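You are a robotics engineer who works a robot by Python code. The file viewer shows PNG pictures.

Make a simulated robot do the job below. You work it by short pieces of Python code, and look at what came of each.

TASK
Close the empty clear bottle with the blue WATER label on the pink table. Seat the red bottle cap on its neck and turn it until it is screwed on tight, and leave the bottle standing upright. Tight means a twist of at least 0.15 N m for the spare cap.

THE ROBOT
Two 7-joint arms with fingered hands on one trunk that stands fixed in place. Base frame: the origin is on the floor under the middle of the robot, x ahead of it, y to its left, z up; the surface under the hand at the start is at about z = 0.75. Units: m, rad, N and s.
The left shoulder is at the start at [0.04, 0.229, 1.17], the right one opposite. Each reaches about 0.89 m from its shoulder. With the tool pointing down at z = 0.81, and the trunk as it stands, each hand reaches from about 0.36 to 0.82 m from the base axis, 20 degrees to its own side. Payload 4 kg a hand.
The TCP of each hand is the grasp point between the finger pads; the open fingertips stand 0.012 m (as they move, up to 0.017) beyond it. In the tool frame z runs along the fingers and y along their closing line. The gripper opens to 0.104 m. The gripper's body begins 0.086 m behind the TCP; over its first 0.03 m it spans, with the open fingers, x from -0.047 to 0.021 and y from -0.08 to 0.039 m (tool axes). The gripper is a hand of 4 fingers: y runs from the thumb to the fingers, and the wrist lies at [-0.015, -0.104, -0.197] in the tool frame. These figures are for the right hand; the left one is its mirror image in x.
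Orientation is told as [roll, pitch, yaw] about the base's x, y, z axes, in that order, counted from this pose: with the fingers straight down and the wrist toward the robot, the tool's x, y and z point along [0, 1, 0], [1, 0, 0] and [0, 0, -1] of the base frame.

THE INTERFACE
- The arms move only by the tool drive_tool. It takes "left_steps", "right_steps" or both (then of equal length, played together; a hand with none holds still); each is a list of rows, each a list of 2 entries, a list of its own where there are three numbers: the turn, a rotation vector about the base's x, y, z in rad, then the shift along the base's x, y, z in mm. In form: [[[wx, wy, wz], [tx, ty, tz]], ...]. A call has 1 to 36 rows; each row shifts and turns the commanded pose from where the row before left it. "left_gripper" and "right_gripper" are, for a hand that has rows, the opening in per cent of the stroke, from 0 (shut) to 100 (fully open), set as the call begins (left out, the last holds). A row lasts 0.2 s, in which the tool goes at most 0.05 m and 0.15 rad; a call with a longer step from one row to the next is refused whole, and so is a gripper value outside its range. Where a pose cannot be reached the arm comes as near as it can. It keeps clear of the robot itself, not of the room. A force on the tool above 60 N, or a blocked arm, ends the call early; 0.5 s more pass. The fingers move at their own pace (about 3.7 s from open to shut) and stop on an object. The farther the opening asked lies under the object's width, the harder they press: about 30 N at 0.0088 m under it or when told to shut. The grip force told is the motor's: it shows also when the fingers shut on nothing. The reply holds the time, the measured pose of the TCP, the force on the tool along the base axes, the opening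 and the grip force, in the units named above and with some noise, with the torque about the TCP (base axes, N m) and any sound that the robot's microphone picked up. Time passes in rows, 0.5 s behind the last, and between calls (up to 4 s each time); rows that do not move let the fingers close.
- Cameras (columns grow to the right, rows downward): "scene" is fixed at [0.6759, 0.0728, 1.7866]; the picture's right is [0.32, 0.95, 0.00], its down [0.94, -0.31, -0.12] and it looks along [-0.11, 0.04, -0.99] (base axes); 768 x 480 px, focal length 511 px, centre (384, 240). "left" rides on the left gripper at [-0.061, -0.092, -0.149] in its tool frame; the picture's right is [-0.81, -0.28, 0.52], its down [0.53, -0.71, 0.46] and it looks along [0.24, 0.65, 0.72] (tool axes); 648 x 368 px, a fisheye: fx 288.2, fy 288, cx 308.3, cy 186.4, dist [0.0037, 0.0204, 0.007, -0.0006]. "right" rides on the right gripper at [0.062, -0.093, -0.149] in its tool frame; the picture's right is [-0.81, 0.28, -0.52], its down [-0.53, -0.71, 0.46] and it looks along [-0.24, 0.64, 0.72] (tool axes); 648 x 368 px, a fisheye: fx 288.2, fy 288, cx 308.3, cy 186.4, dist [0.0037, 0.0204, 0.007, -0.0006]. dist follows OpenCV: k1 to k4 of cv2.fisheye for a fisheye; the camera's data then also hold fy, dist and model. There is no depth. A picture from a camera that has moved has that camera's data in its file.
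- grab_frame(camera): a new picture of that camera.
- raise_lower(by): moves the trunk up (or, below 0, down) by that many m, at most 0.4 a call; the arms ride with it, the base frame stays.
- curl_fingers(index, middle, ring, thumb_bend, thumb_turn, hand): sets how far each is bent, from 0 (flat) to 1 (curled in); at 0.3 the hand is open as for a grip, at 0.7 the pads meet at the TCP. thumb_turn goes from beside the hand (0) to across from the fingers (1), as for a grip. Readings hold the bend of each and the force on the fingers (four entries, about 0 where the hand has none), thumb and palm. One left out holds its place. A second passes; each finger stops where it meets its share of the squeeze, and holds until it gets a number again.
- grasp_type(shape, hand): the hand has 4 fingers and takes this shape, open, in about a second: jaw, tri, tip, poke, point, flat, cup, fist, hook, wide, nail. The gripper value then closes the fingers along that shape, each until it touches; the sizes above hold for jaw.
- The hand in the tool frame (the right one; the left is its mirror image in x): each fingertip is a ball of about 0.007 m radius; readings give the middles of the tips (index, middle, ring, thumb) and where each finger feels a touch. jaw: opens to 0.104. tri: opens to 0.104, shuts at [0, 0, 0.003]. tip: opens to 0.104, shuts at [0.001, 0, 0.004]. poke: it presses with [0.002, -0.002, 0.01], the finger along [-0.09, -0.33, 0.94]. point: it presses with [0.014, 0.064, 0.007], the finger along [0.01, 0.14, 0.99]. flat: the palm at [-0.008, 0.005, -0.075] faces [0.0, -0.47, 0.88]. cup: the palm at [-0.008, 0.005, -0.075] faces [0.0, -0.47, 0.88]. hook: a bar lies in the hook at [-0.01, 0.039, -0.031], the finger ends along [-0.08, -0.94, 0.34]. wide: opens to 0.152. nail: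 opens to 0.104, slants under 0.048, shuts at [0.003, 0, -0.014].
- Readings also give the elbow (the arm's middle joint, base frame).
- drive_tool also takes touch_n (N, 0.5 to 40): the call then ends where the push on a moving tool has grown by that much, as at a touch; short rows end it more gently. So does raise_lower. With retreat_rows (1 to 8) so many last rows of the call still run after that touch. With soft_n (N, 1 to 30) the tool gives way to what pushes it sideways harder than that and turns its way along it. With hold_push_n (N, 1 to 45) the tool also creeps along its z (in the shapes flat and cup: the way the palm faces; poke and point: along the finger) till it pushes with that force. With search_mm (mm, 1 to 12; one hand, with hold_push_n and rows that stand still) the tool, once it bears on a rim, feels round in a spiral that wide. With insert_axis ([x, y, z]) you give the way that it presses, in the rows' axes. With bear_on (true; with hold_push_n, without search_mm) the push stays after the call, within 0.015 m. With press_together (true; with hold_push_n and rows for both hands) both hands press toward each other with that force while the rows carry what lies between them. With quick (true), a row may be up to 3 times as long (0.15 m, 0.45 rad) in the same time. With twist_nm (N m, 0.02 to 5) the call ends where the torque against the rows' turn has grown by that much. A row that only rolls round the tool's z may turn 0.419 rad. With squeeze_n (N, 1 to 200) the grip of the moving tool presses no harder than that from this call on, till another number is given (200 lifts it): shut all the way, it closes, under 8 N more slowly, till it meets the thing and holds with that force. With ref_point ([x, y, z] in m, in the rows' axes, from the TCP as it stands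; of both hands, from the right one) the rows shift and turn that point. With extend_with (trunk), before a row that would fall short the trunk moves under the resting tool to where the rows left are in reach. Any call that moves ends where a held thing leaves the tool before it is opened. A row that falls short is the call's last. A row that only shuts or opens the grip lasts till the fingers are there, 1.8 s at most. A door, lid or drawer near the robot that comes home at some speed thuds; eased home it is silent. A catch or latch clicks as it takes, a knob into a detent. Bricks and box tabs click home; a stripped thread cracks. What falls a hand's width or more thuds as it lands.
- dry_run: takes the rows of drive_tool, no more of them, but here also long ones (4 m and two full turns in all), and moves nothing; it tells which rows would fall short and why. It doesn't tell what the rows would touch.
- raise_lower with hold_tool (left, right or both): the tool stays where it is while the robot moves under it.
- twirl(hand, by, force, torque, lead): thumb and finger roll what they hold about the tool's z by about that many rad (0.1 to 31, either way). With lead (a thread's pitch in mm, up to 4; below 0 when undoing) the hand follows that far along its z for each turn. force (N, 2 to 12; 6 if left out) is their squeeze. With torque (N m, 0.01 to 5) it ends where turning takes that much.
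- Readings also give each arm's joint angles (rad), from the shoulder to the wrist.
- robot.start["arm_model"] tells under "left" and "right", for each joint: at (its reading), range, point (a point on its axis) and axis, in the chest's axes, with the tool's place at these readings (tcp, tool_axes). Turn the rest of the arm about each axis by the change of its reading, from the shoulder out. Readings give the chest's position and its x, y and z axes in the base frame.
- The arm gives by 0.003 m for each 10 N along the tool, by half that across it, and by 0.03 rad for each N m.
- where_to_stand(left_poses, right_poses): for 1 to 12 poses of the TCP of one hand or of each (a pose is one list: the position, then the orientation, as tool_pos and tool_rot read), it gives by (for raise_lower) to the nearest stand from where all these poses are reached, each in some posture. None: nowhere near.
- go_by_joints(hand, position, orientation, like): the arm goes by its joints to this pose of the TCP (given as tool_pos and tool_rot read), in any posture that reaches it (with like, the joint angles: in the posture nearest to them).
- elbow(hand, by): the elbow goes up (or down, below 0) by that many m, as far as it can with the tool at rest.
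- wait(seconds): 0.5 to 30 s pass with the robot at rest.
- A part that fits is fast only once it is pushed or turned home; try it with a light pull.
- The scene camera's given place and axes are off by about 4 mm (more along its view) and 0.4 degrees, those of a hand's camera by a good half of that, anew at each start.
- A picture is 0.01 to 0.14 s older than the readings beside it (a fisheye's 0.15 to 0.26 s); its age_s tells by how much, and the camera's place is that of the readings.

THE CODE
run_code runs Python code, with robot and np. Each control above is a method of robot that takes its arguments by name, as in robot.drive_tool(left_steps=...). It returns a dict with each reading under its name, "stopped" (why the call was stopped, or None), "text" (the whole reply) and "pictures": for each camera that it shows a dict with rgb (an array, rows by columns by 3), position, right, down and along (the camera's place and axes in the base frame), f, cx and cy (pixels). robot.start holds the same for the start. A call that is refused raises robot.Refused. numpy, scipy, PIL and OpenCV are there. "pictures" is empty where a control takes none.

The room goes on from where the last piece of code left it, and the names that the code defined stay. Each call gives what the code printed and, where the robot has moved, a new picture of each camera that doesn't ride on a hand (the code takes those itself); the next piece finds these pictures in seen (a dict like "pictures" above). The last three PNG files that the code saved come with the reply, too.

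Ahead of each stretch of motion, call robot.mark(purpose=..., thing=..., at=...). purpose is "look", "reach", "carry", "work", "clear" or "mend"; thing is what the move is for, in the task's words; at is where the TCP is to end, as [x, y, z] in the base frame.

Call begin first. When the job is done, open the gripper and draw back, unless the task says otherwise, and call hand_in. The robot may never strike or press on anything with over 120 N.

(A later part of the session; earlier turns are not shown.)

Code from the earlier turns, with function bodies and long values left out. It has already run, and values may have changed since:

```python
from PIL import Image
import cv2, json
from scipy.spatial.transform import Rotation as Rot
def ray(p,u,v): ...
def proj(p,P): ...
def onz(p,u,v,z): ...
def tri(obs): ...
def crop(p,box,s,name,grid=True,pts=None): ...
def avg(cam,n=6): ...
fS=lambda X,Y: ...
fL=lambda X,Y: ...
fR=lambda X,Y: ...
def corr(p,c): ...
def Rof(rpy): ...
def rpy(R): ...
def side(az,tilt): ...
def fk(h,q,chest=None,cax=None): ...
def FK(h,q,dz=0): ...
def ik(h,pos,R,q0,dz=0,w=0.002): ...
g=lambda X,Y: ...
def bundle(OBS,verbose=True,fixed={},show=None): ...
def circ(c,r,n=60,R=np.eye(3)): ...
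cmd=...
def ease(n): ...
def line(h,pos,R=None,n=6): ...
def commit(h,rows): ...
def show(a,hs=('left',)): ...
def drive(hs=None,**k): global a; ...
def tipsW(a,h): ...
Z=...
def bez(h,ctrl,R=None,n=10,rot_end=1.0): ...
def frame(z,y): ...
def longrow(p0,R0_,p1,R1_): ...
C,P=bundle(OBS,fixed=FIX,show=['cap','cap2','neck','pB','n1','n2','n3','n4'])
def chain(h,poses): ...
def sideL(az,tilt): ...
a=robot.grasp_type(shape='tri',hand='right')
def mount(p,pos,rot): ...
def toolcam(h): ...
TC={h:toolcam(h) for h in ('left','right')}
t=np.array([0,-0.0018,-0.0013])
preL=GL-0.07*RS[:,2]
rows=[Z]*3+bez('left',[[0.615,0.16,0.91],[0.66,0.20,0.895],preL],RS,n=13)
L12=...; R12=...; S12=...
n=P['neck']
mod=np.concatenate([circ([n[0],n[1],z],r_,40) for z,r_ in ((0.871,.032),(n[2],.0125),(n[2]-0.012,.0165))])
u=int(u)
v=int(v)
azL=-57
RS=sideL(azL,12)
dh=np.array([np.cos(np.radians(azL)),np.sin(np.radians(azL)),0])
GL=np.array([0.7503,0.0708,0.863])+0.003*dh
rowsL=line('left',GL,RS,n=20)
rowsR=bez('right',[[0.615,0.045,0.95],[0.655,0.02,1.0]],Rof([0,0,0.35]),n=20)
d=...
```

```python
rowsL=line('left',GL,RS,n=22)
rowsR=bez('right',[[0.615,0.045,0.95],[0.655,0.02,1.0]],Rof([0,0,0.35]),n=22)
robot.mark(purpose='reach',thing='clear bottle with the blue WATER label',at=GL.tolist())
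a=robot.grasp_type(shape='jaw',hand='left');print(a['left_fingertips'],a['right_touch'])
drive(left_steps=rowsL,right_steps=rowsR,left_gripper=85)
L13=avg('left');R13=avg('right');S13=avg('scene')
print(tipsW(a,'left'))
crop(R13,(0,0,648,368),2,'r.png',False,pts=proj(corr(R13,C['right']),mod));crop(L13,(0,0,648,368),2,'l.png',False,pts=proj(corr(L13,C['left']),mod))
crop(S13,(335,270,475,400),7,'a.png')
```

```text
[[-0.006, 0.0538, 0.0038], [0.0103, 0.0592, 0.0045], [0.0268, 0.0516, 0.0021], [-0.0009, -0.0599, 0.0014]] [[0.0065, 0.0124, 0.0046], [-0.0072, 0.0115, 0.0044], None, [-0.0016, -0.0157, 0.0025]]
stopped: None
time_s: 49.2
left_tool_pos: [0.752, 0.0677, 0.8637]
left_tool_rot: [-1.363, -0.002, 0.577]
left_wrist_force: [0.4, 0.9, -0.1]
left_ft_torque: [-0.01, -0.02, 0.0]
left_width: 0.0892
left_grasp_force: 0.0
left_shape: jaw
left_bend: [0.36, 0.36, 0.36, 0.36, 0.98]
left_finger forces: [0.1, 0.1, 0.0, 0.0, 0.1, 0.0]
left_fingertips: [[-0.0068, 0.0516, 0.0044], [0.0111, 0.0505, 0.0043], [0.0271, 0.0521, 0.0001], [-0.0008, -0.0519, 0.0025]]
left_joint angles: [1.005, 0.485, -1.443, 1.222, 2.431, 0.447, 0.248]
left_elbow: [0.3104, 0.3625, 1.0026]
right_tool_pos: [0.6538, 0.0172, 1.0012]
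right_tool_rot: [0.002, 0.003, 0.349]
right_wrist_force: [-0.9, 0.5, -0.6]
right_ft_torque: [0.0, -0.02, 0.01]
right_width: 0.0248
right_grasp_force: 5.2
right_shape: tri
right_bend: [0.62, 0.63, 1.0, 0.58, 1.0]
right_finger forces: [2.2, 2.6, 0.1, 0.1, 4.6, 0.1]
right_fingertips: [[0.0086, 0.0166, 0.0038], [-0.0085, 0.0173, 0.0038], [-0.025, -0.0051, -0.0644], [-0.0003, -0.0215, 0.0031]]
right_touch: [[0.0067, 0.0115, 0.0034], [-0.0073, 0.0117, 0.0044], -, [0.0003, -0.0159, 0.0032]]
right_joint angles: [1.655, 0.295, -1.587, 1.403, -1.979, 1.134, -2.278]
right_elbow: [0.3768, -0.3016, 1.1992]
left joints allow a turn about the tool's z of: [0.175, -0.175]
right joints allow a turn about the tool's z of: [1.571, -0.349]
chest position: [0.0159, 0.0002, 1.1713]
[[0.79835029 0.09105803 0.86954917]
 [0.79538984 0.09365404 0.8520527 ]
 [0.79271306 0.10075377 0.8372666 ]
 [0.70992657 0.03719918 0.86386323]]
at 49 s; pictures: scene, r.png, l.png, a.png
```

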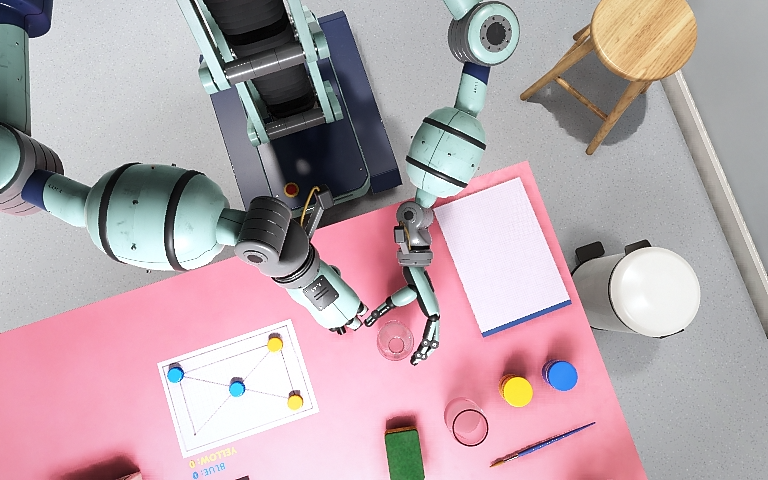

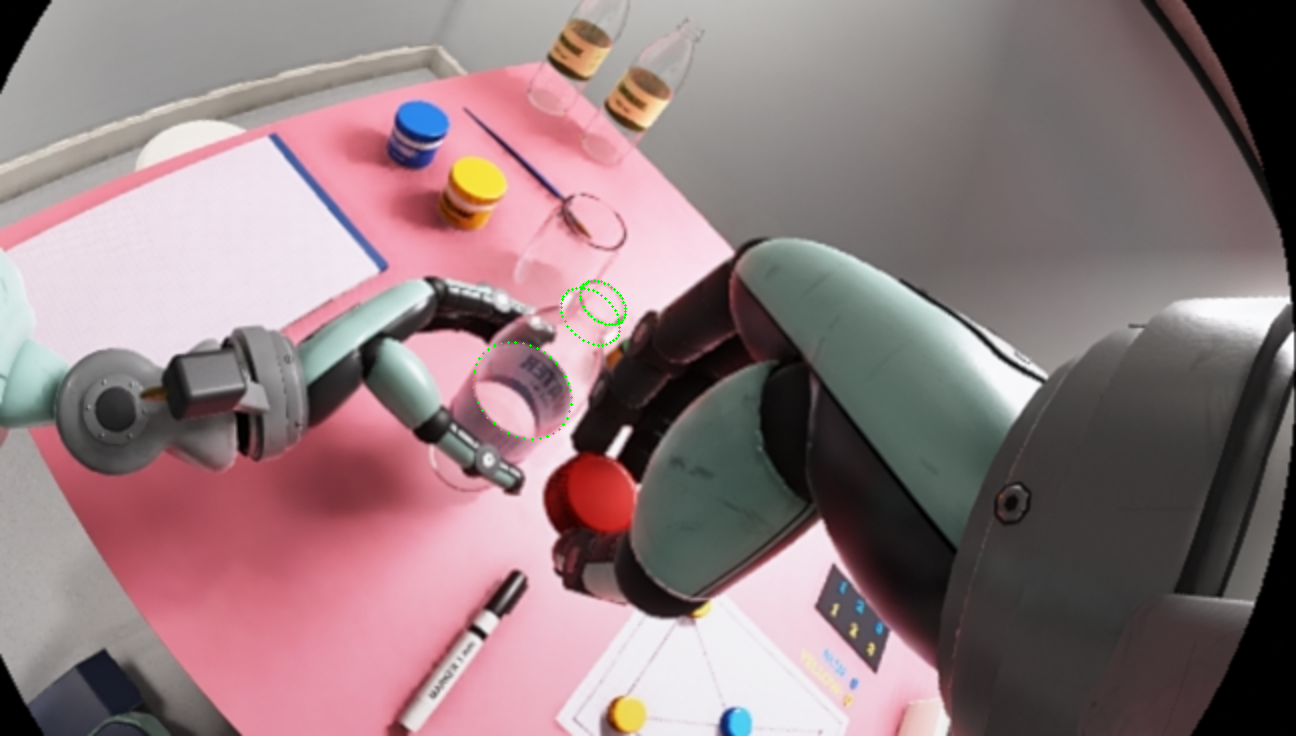

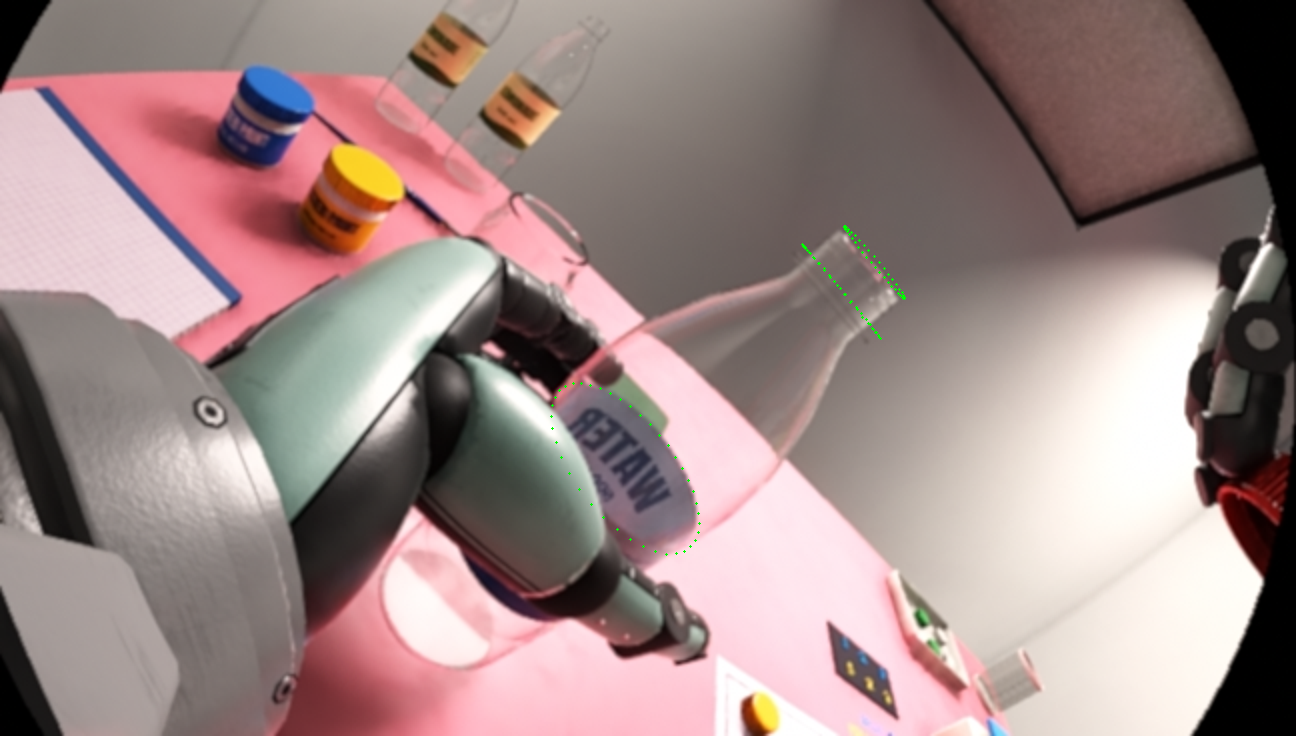

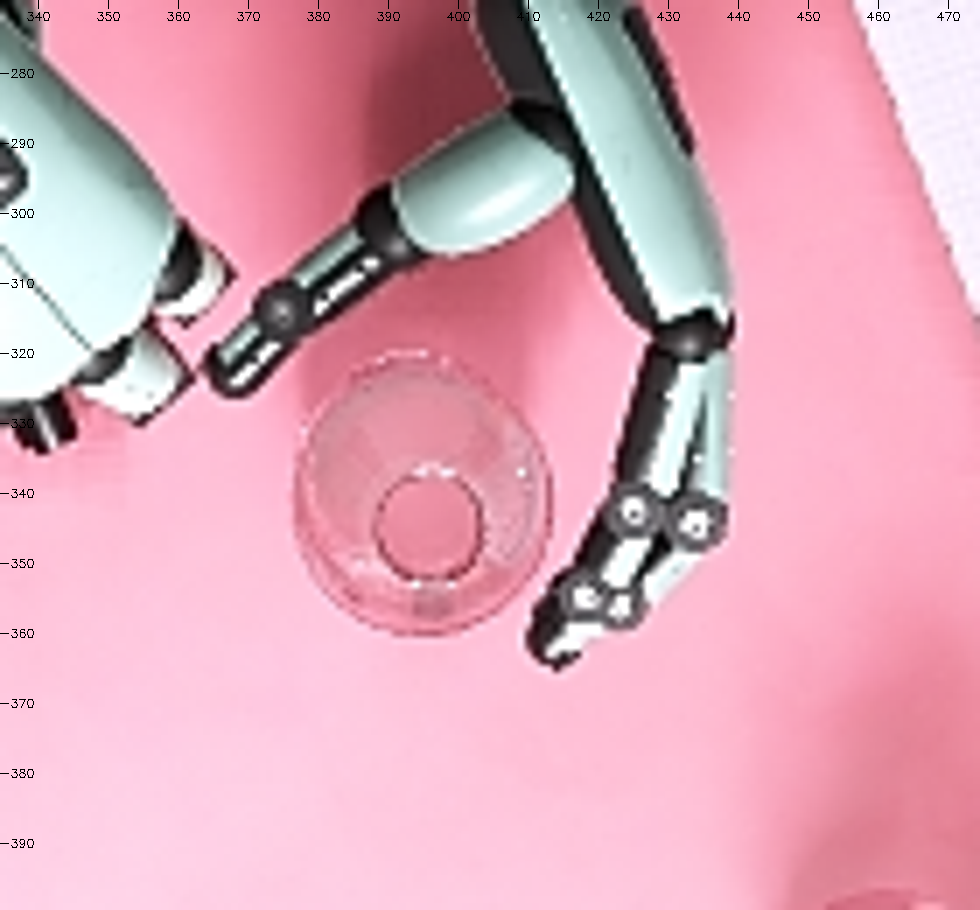

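```python
drive(left_steps=[Z],left_gripper=0,squeeze_n=15)
L14=avg('left');R14=avg('right');S14=avg('scene')
print(tipsW(a,'left'),a['right_grasp_force'])
crop(L14,(0,0,648,368),2,'l.png',False,pts=proj(corr(L13,C['left']),mod))
crop(S14,(335,270,475,400),7,'a.png',pts=proj(corr(S13,C['scene']),mod))
```

```text
stopped: None
time_s: 51.5
left_tool_pos: [0.7515, 0.0662, 0.8638]
left_tool_rot: [-1.363, 0.0, 0.577]
left_wrist_force: [0.0, -0.3, 0.4]
left_mean force: [0.03, 0.06, 0.07]
left_ft_torque: [0.0, 0.02, -0.01]
left_width: 0.0529
left_grasp_force: 15.1
left_shape: jaw
left_bend: [0.51, 0.51, 0.49, 0.48, 0.99]
left_finger forces: [8.7, 4.3, 1.0, 0.1, 13.4, 0.0]
left_fingertips: [[-0.0062, 0.0318, 0.0038], [0.0115, 0.0316, 0.0037], [0.0277, 0.0333, 0.0], [-0.0014, -0.0364, 0.0032]]
left_touch: [[-0.0063, 0.0278, 0.0028], [0.0115, 0.0268, 0.003], [0.0283, 0.029, -0.0017], [-0.0002, -0.0331, 0.0001]]
left_joint angles: [1.005, 0.483, -1.445, 1.22, 2.433, 0.447, 0.248]
left_elbow: [0.3111, 0.3641, 1.0044]
left joints allow a turn about the tool's z of: [0.175, -0.175]
chest position: [0.0159, 0.0002, 1.1713]
[[0.78087778 0.079359   0.86908267]
 [0.7786648  0.08239231 0.85178406]
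 [0.77629143 0.089155   0.83669588]
 [0.7228587  0.04347706 0.86450971]] 4.9
at 51 s; pictures: scene, l.png, a.png
```

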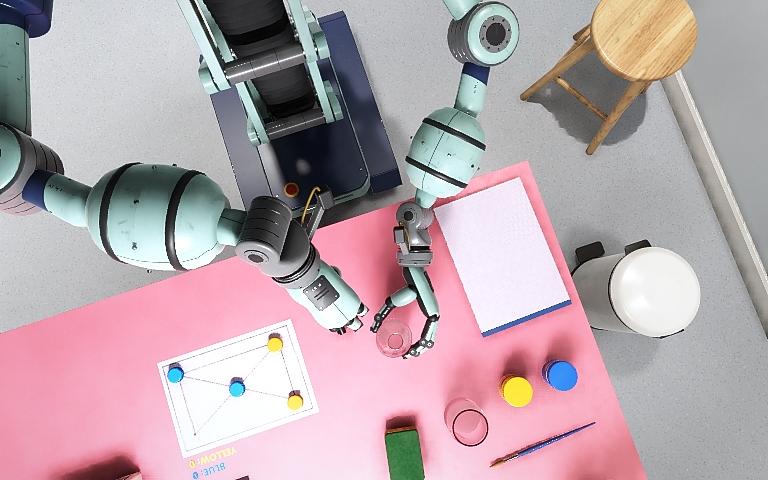

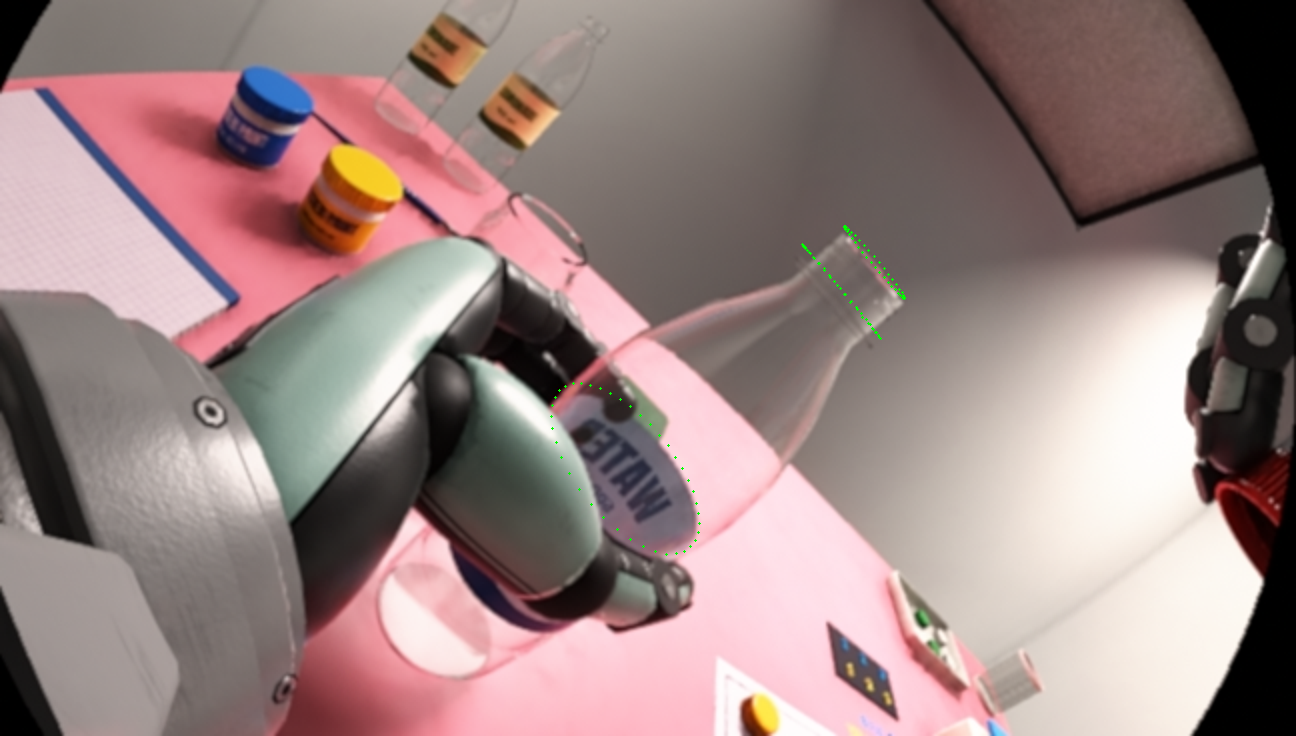

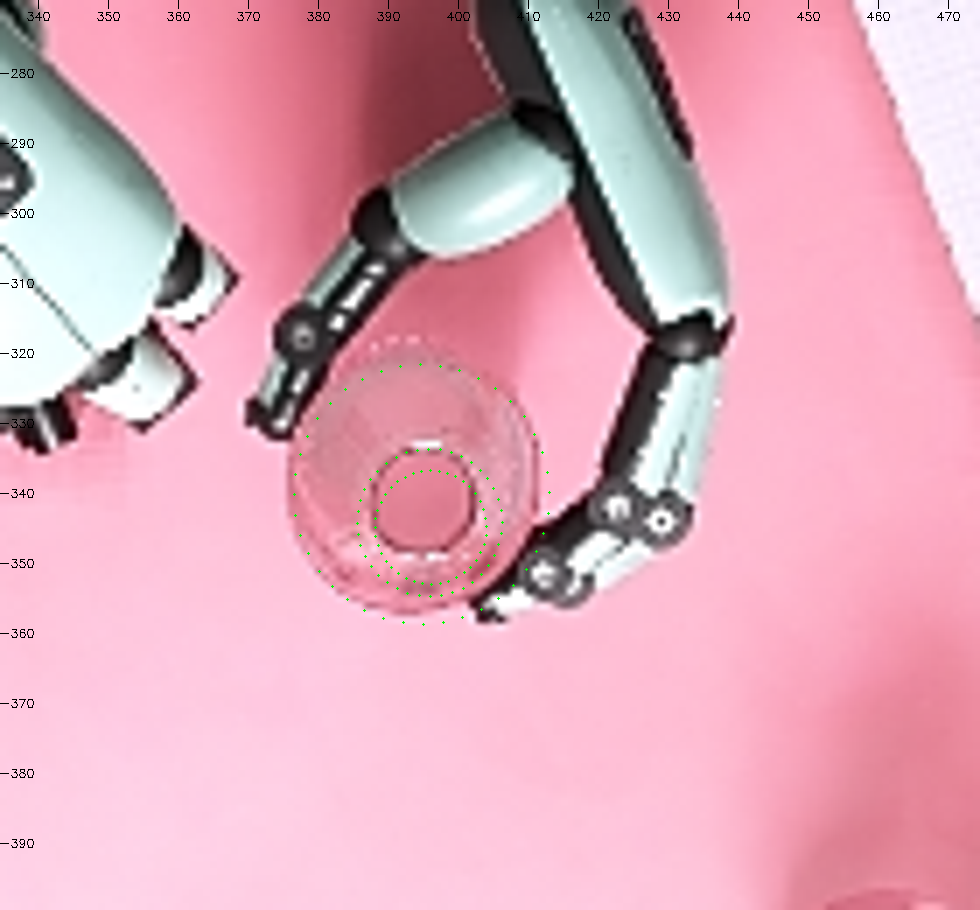

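```python
nk=onz(corr(S14,C['scene']),395.0,341.1,0.9645);print(nk)
N=np.array([0.716,0.056,0.9645]);dN=N-nk;dN[2]=0
p0=cmd['left'][0].copy()
Rfix=Rot.from_rotvec([0.011,0.005,0]).as_matrix()@cmd['left'][1]
rowsL=bez('left',[p0+[0,0,0.006],p0+dN+[0,0,0.006],p0+dN+[-0.0005,0.001,-0.0005]],Rfix,n=9)
yaw0=0.5
tR=np.array([N[0]+0.002*np.cos(yaw0),N[1]+0.002*np.sin(yaw0),0.987])
rowsR=bez('right',[[tR[0]-0.005,tR[1]-0.003,1.002],tR],Rof([0,0,yaw0]),n=9)
d=robot.dry_run(left_steps=rowsL+[Z,Z],right_steps=rowsR+[[[0,0,0],[0,0,-20]],[[0,0,-1.05],[0,0,0]]]);print(d['text'])
if d['text'].startswith('every row'):
    robot.mark(purpose='carry',thing='red bottle cap',at=tR.tolist())
    drive(left_steps=rowsL,right_steps=rowsR)
    L15=avg('left');R15=avg('right');S15=avg('scene')
    crop(L15,(0,0,648,368),2,'a.png',False)
    crop(L15,(385,65,515,195),8,'l.png');crop(R15,(230,190,350,310),8,'r.png')
```

```text
[0.74434193 0.07164791 0.9645    ]
every row is in reach
left fingertips at the last pose, as now bent (base frame): [[0.751, 0.066, 0.868], [0.75, 0.07, 0.851], [0.748, 0.077, 0.837], [0.693, 0.031, 0.863]]
right fingertips at the last pose, as now bent (base frame): [[0.736, 0.054, 0.965], [0.726, 0.039, 0.965], [0.699, 0.037, 1.033], [0.698, 0.067, 0.966]]
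stopped: None
time_s: 53.7
left_tool_pos: [0.7242, 0.053, 0.8643]
left_tool_rot: [-1.355, -0.004, 0.576]
left_wrist_force: [0.5, 0.8, 0.6]
left_ft_torque: [0.01, 0.01, 0.02]
left_width: 0.0514
left_grasp_force: 14.6
left_shape: jaw
left_bend: [0.52, 0.51, 0.5, 0.49, 1.0]
left_finger forces: [8.6, 4.7, 1.9, 0.1, 14.4, 0.0]
left_fingertips: [[-0.0062, 0.0318, 0.0038], [0.0115, 0.0316, 0.0037], [0.0277, 0.0333, 0.0], [0.0002, -0.0366, 0.003]]
left_touch: [[-0.0062, 0.0257, 0.0024], [0.0112, 0.0272, 0.0028], [0.028, 0.0275, -0.0008], [-0.0001, -0.0333, -0.0001]]
left_joint angles: [0.998, 0.517, -1.482, 1.353, 2.508, 0.55, 0.168]
left_elbow: [0.3073, 0.3741, 1.0039]
right_tool_pos: [0.7159, 0.0558, 0.9886]
right_tool_rot: [0.003, 0.0, 0.502]
right_wrist_force: [0.1, -0.1, 0.6]
right_ft_torque: [0.02, -0.03, -0.02]
right_width: 0.0234
right_grasp_force: 4.8
right_shape: tri
right_bend: [0.62, 0.63, 1.0, 0.59, 1.0]
right_finger forces: [3.0, 2.5, 0.1, 0.0, 5.2, 0.0]
right_fingertips: [[0.0086, 0.0166, 0.0038], [-0.0085, 0.0173, 0.0038], [-0.025, -0.0051, -0.0644], [0.0013, -0.0215, 0.0027]]
right_touch: [[0.0072, 0.0124, 0.0045], [-0.0065, 0.012, 0.004], -, [0.001, -0.0153, 0.0037]]
right_joint angles: [1.597, 0.08, -1.536, 0.935, -1.829, 1.004, -2.719]
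right_elbow: [0.3857, -0.2274, 1.1812]
left joints allow a turn about the tool's z of: [1.222, -0.175]
right joints allow a turn about the tool's z of: [1.047, 0.0]
chest position: [0.0159, 0.0003, 1.1713]
at 54 s; pictures: scene, a.png, l.png, r.png
```

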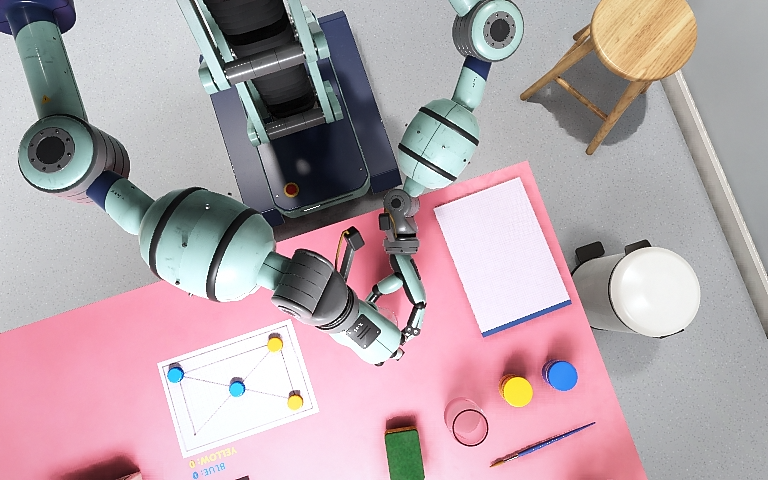

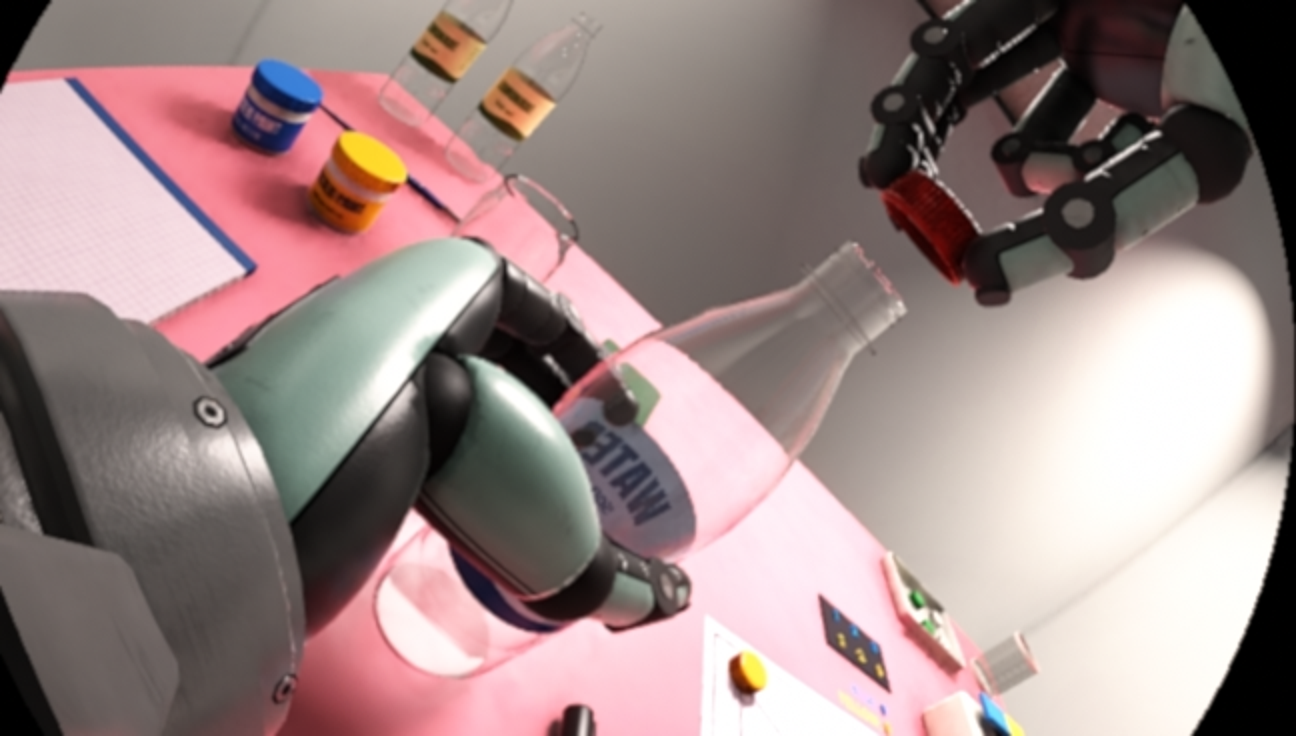

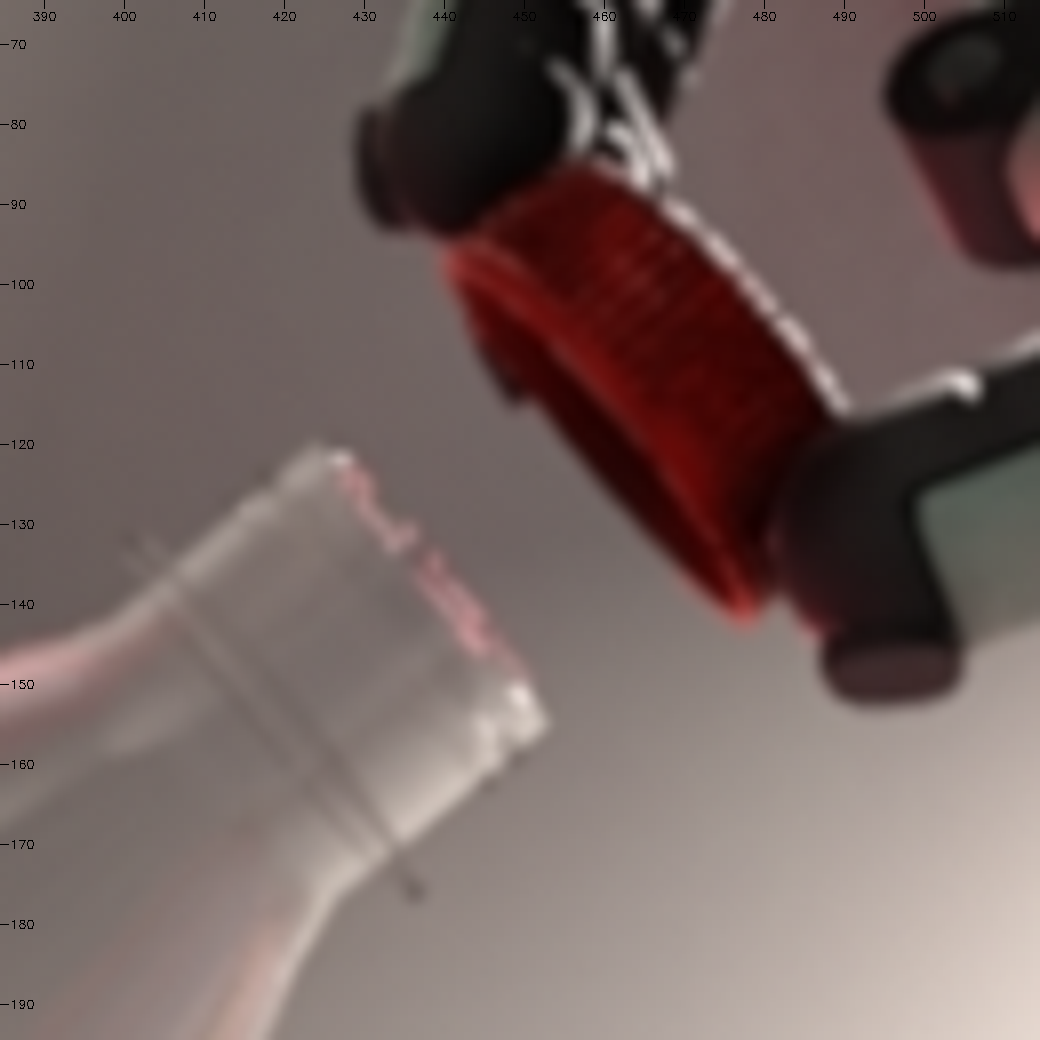

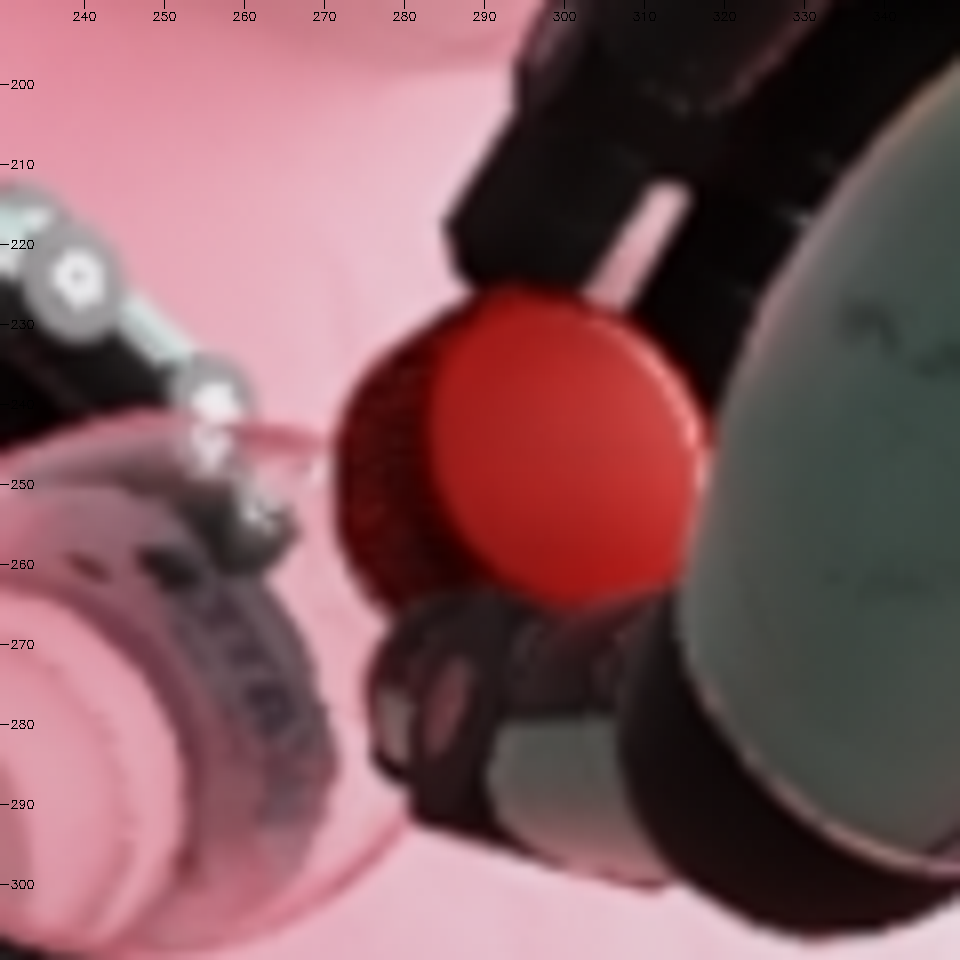

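```python
def virt(p,target,f,w,h,up=[0,0,1]):
    al=np.array(target)-p['position'];al/=np.linalg.norm(al);ri=np.cross(al,up);ri/=np.linalg.norm(ri);dn=np.cross(al,ri)
    q=dict(position=p['position'],right=ri,down=dn,along=al,f=f,cx=w/2,cy=h/2)
    u,v=np.meshgrid(np.arange(w),np.arange(h))
    D=(u.ravel()[:,None]-w/2)/f*ri+(v.ravel()[:,None]-h/2)/f*dn+al
    m=proj(p,p['position']+D).reshape(h,w,2).astype(np.float32)
    q['rgb']=cv2.remap(p['rgb'],m[...,0],m[...,1],cv2.INTER_CUBIC);return q
def vsave(q,name,pts=None,stretch=True):
    im=q['rgb'].astype(float)
    if stretch:
        im=im+1.5*(im-cv2.GaussianBlur(im,(0,0),15))
    im=np.clip(im,0,255).astype(np.uint8)
    if pts is not None:
        for u,v in proj(q,pts): cv2.circle(im,(int(round(u)),int(round(v))),1,(0,255,0),-1)
    Image.fromarray(im).save(name)
a15=a
Lc=corr(L15,C['left']);Rc=corr(R15,C['right'])
def ang(p,e1,e2):
    d1=ray(p,*e1)[1];d2=ray(p,*e2)[1];m=(d1+d2);m/=np.linalg.norm(m);return np.arccos(d1@d2),m
for nm,e1,e2 in (('neck',(424,120.3),(452.8,155.3)),('flange',(400.3,131.8),(437.2,177)),('cap',(440,96),(478,142.5))):
    an,m=ang(Lc,e1,e2);dist=np.linalg.norm(N[:2]-Lc['position'][:2])/np.linalg.norm(m[:2]);print(nm,an,2*dist*np.sin(an/2),Lc['position']+m*dist)
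Lc12=corr(L12,C['left'])
for nm,e1,e2 in (('neck12',(440.3,179.3),(458.7,203.8)),('flange12',(421.7,186.8),(447.2,221.3))):
    an,m=ang(Lc12,e1,e2);dist=np.linalg.norm(P['neck'][:2]-Lc12['position'][:2])/np.linalg.norm(m[:2]);print(nm,an,2*dist*np.sin(an/2),Lc12['position']+m*dist)
Rr=Rof(a['right_tool_rot']);pr_=np.array(a['right_tool_pos']);capw=pr_+Rr@np.array([0.0003,-0.002,0.0105]);print('cap rim kin',capw)
def bottle(N): return np.concatenate([circ([N[0],N[1],N[2]+z],r_,48) for z,r_ in ((-0.0935,.0315),(0,.0122),(-0.014,.0162),(-0.1445,0.0315))])
mod=np.r_[bottle(N),circ(capw,.015,48),circ(capw+[0,0,.011],.015,48)]
vsave(virt(Lc,N-[0,0,0.03],1000,700,1100),'l.png',mod)
vsave(virt(Rc,N-[0,0,0.05],2200,900,1100),'r.png',mod)
vsave(virt(Rc,N-[0,0,0.05],2200,900,1100),'a.png')
```

```text
neck 0.15153492767500265 0.023427328993373072 [0.71552751 0.05484903 0.96390361]
flange 0.1976708385371547 0.03052113716940408 [0.71559328 0.05500769 0.95028453]
cap 0.19713594696144757 0.030746646689777998 [0.71558077 0.05497746 0.97883057]
neck12 0.10331644637425921 0.022923205023257225 [0.7507733  0.07219853 0.96343807]
flange12 0.14589170262758677 0.03248460482812298 [0.75049903 0.07183657 0.94870009]
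cap rim kin [0.71398725 0.05512824 0.97810095]
at 54 s; pictures: l.png, r.png, a.png
```

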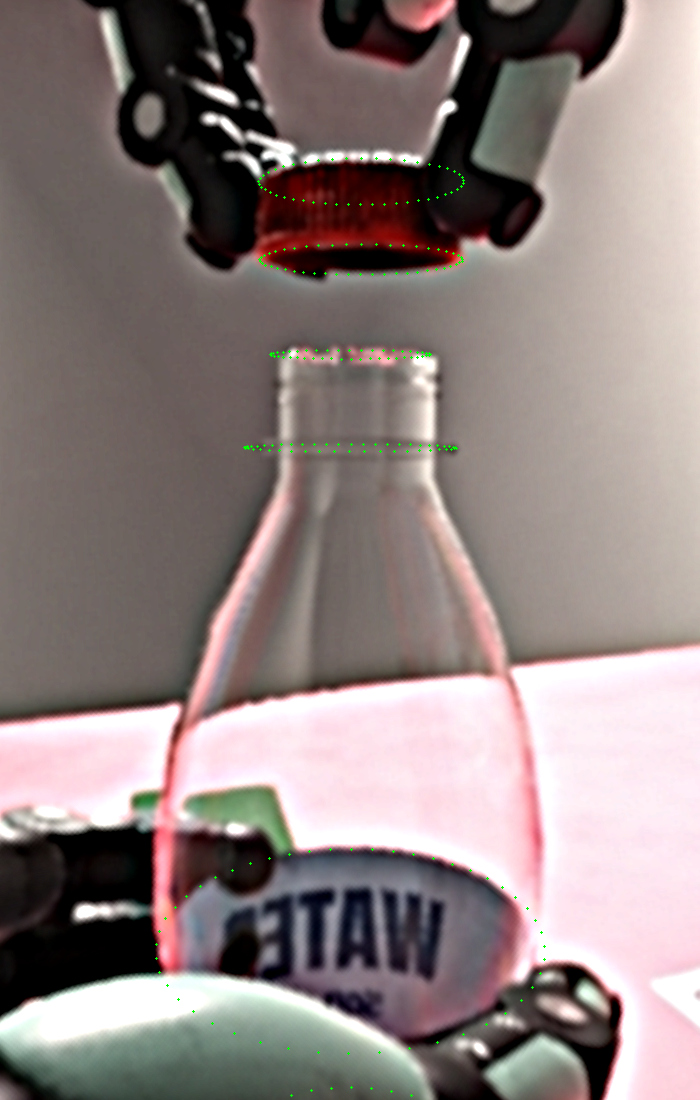

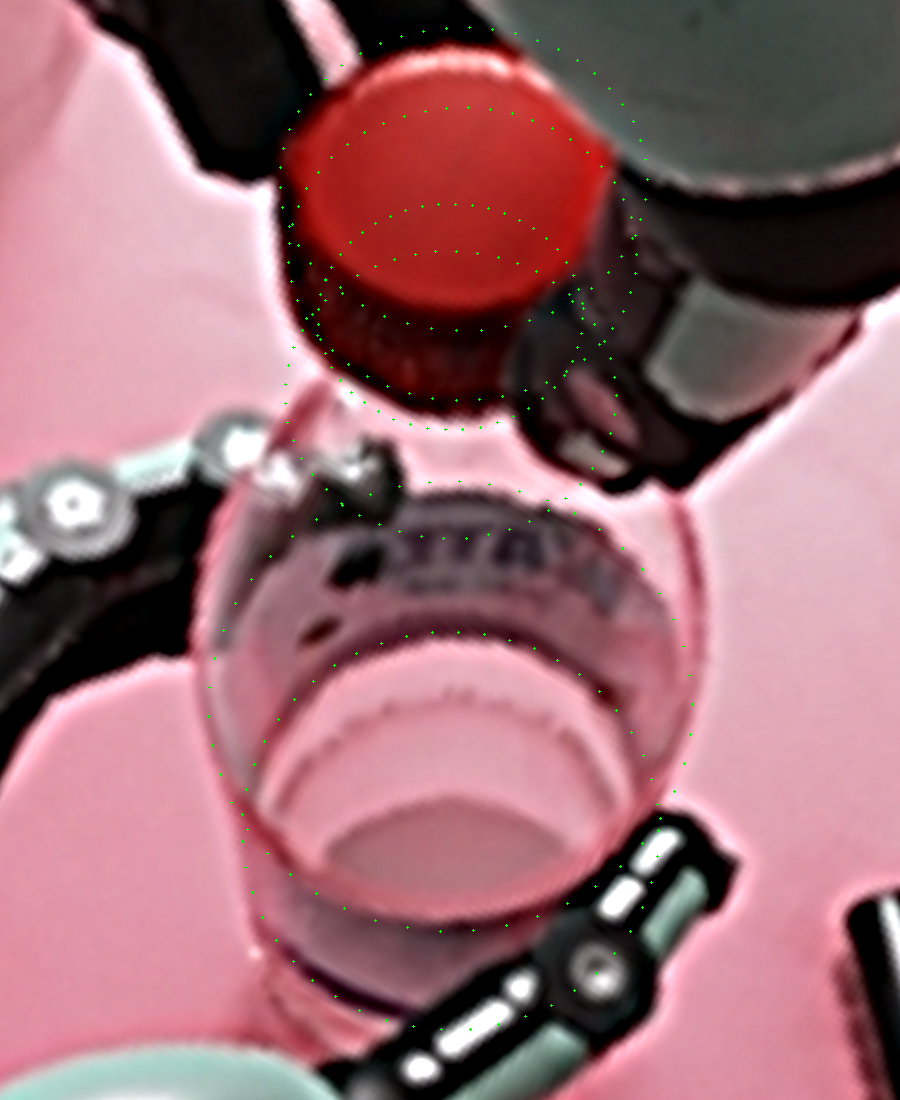

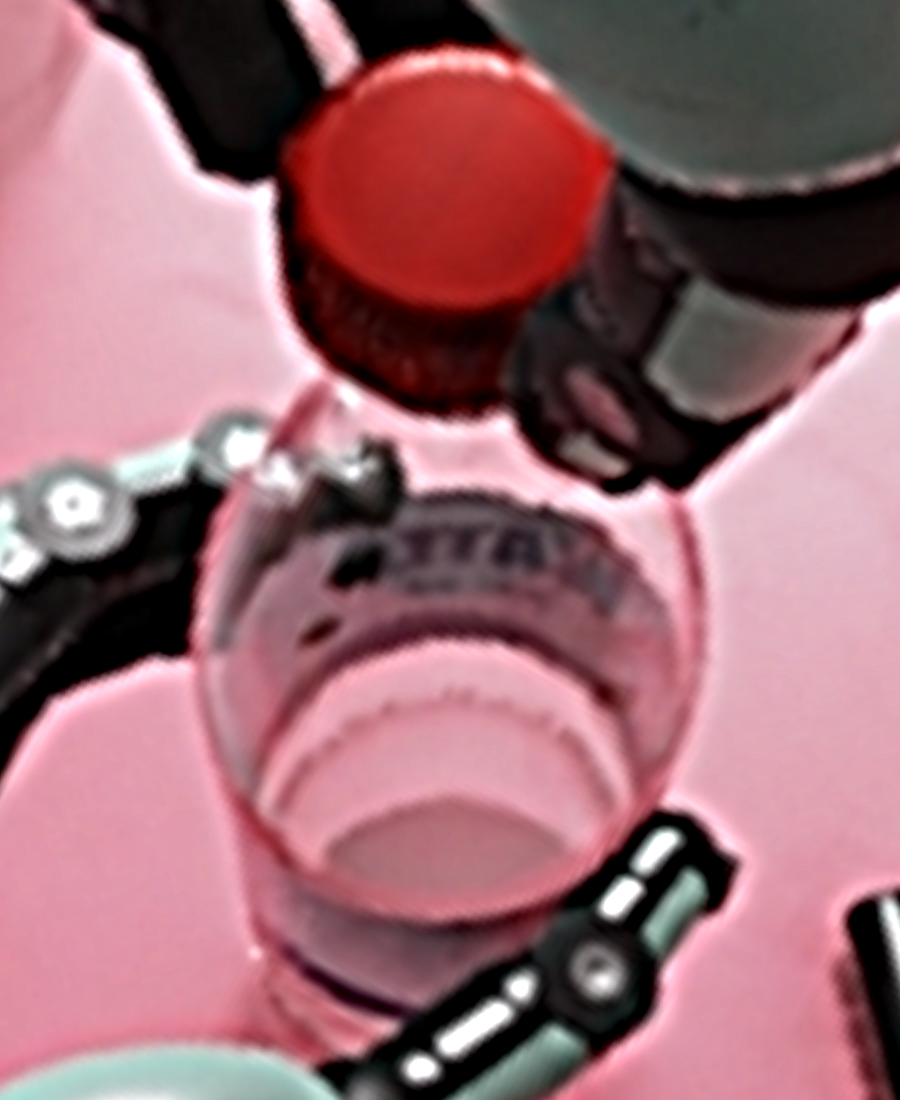

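```python
N0=np.array([0.7503,0.0712,0.9645])
q13=virt(corr(R13,C['right']),N0-[0,0,0.09],2400,800,1200);q15=virt(Rc,N-[0,0,0.07],2000,800,1200)
vsave(q13,'a.png');vsave(q15,'r.png')
crop(S15,(355,285,435,365),11,'l.png',pts=proj(corr(S15,C['scene']),np.r_[circ([N[0],N[1],0.888],.0315),circ([N[0],N[1],0.76],.0315)]))
```

```text
at 54 s; pictures: a.png, r.png, l.png
```

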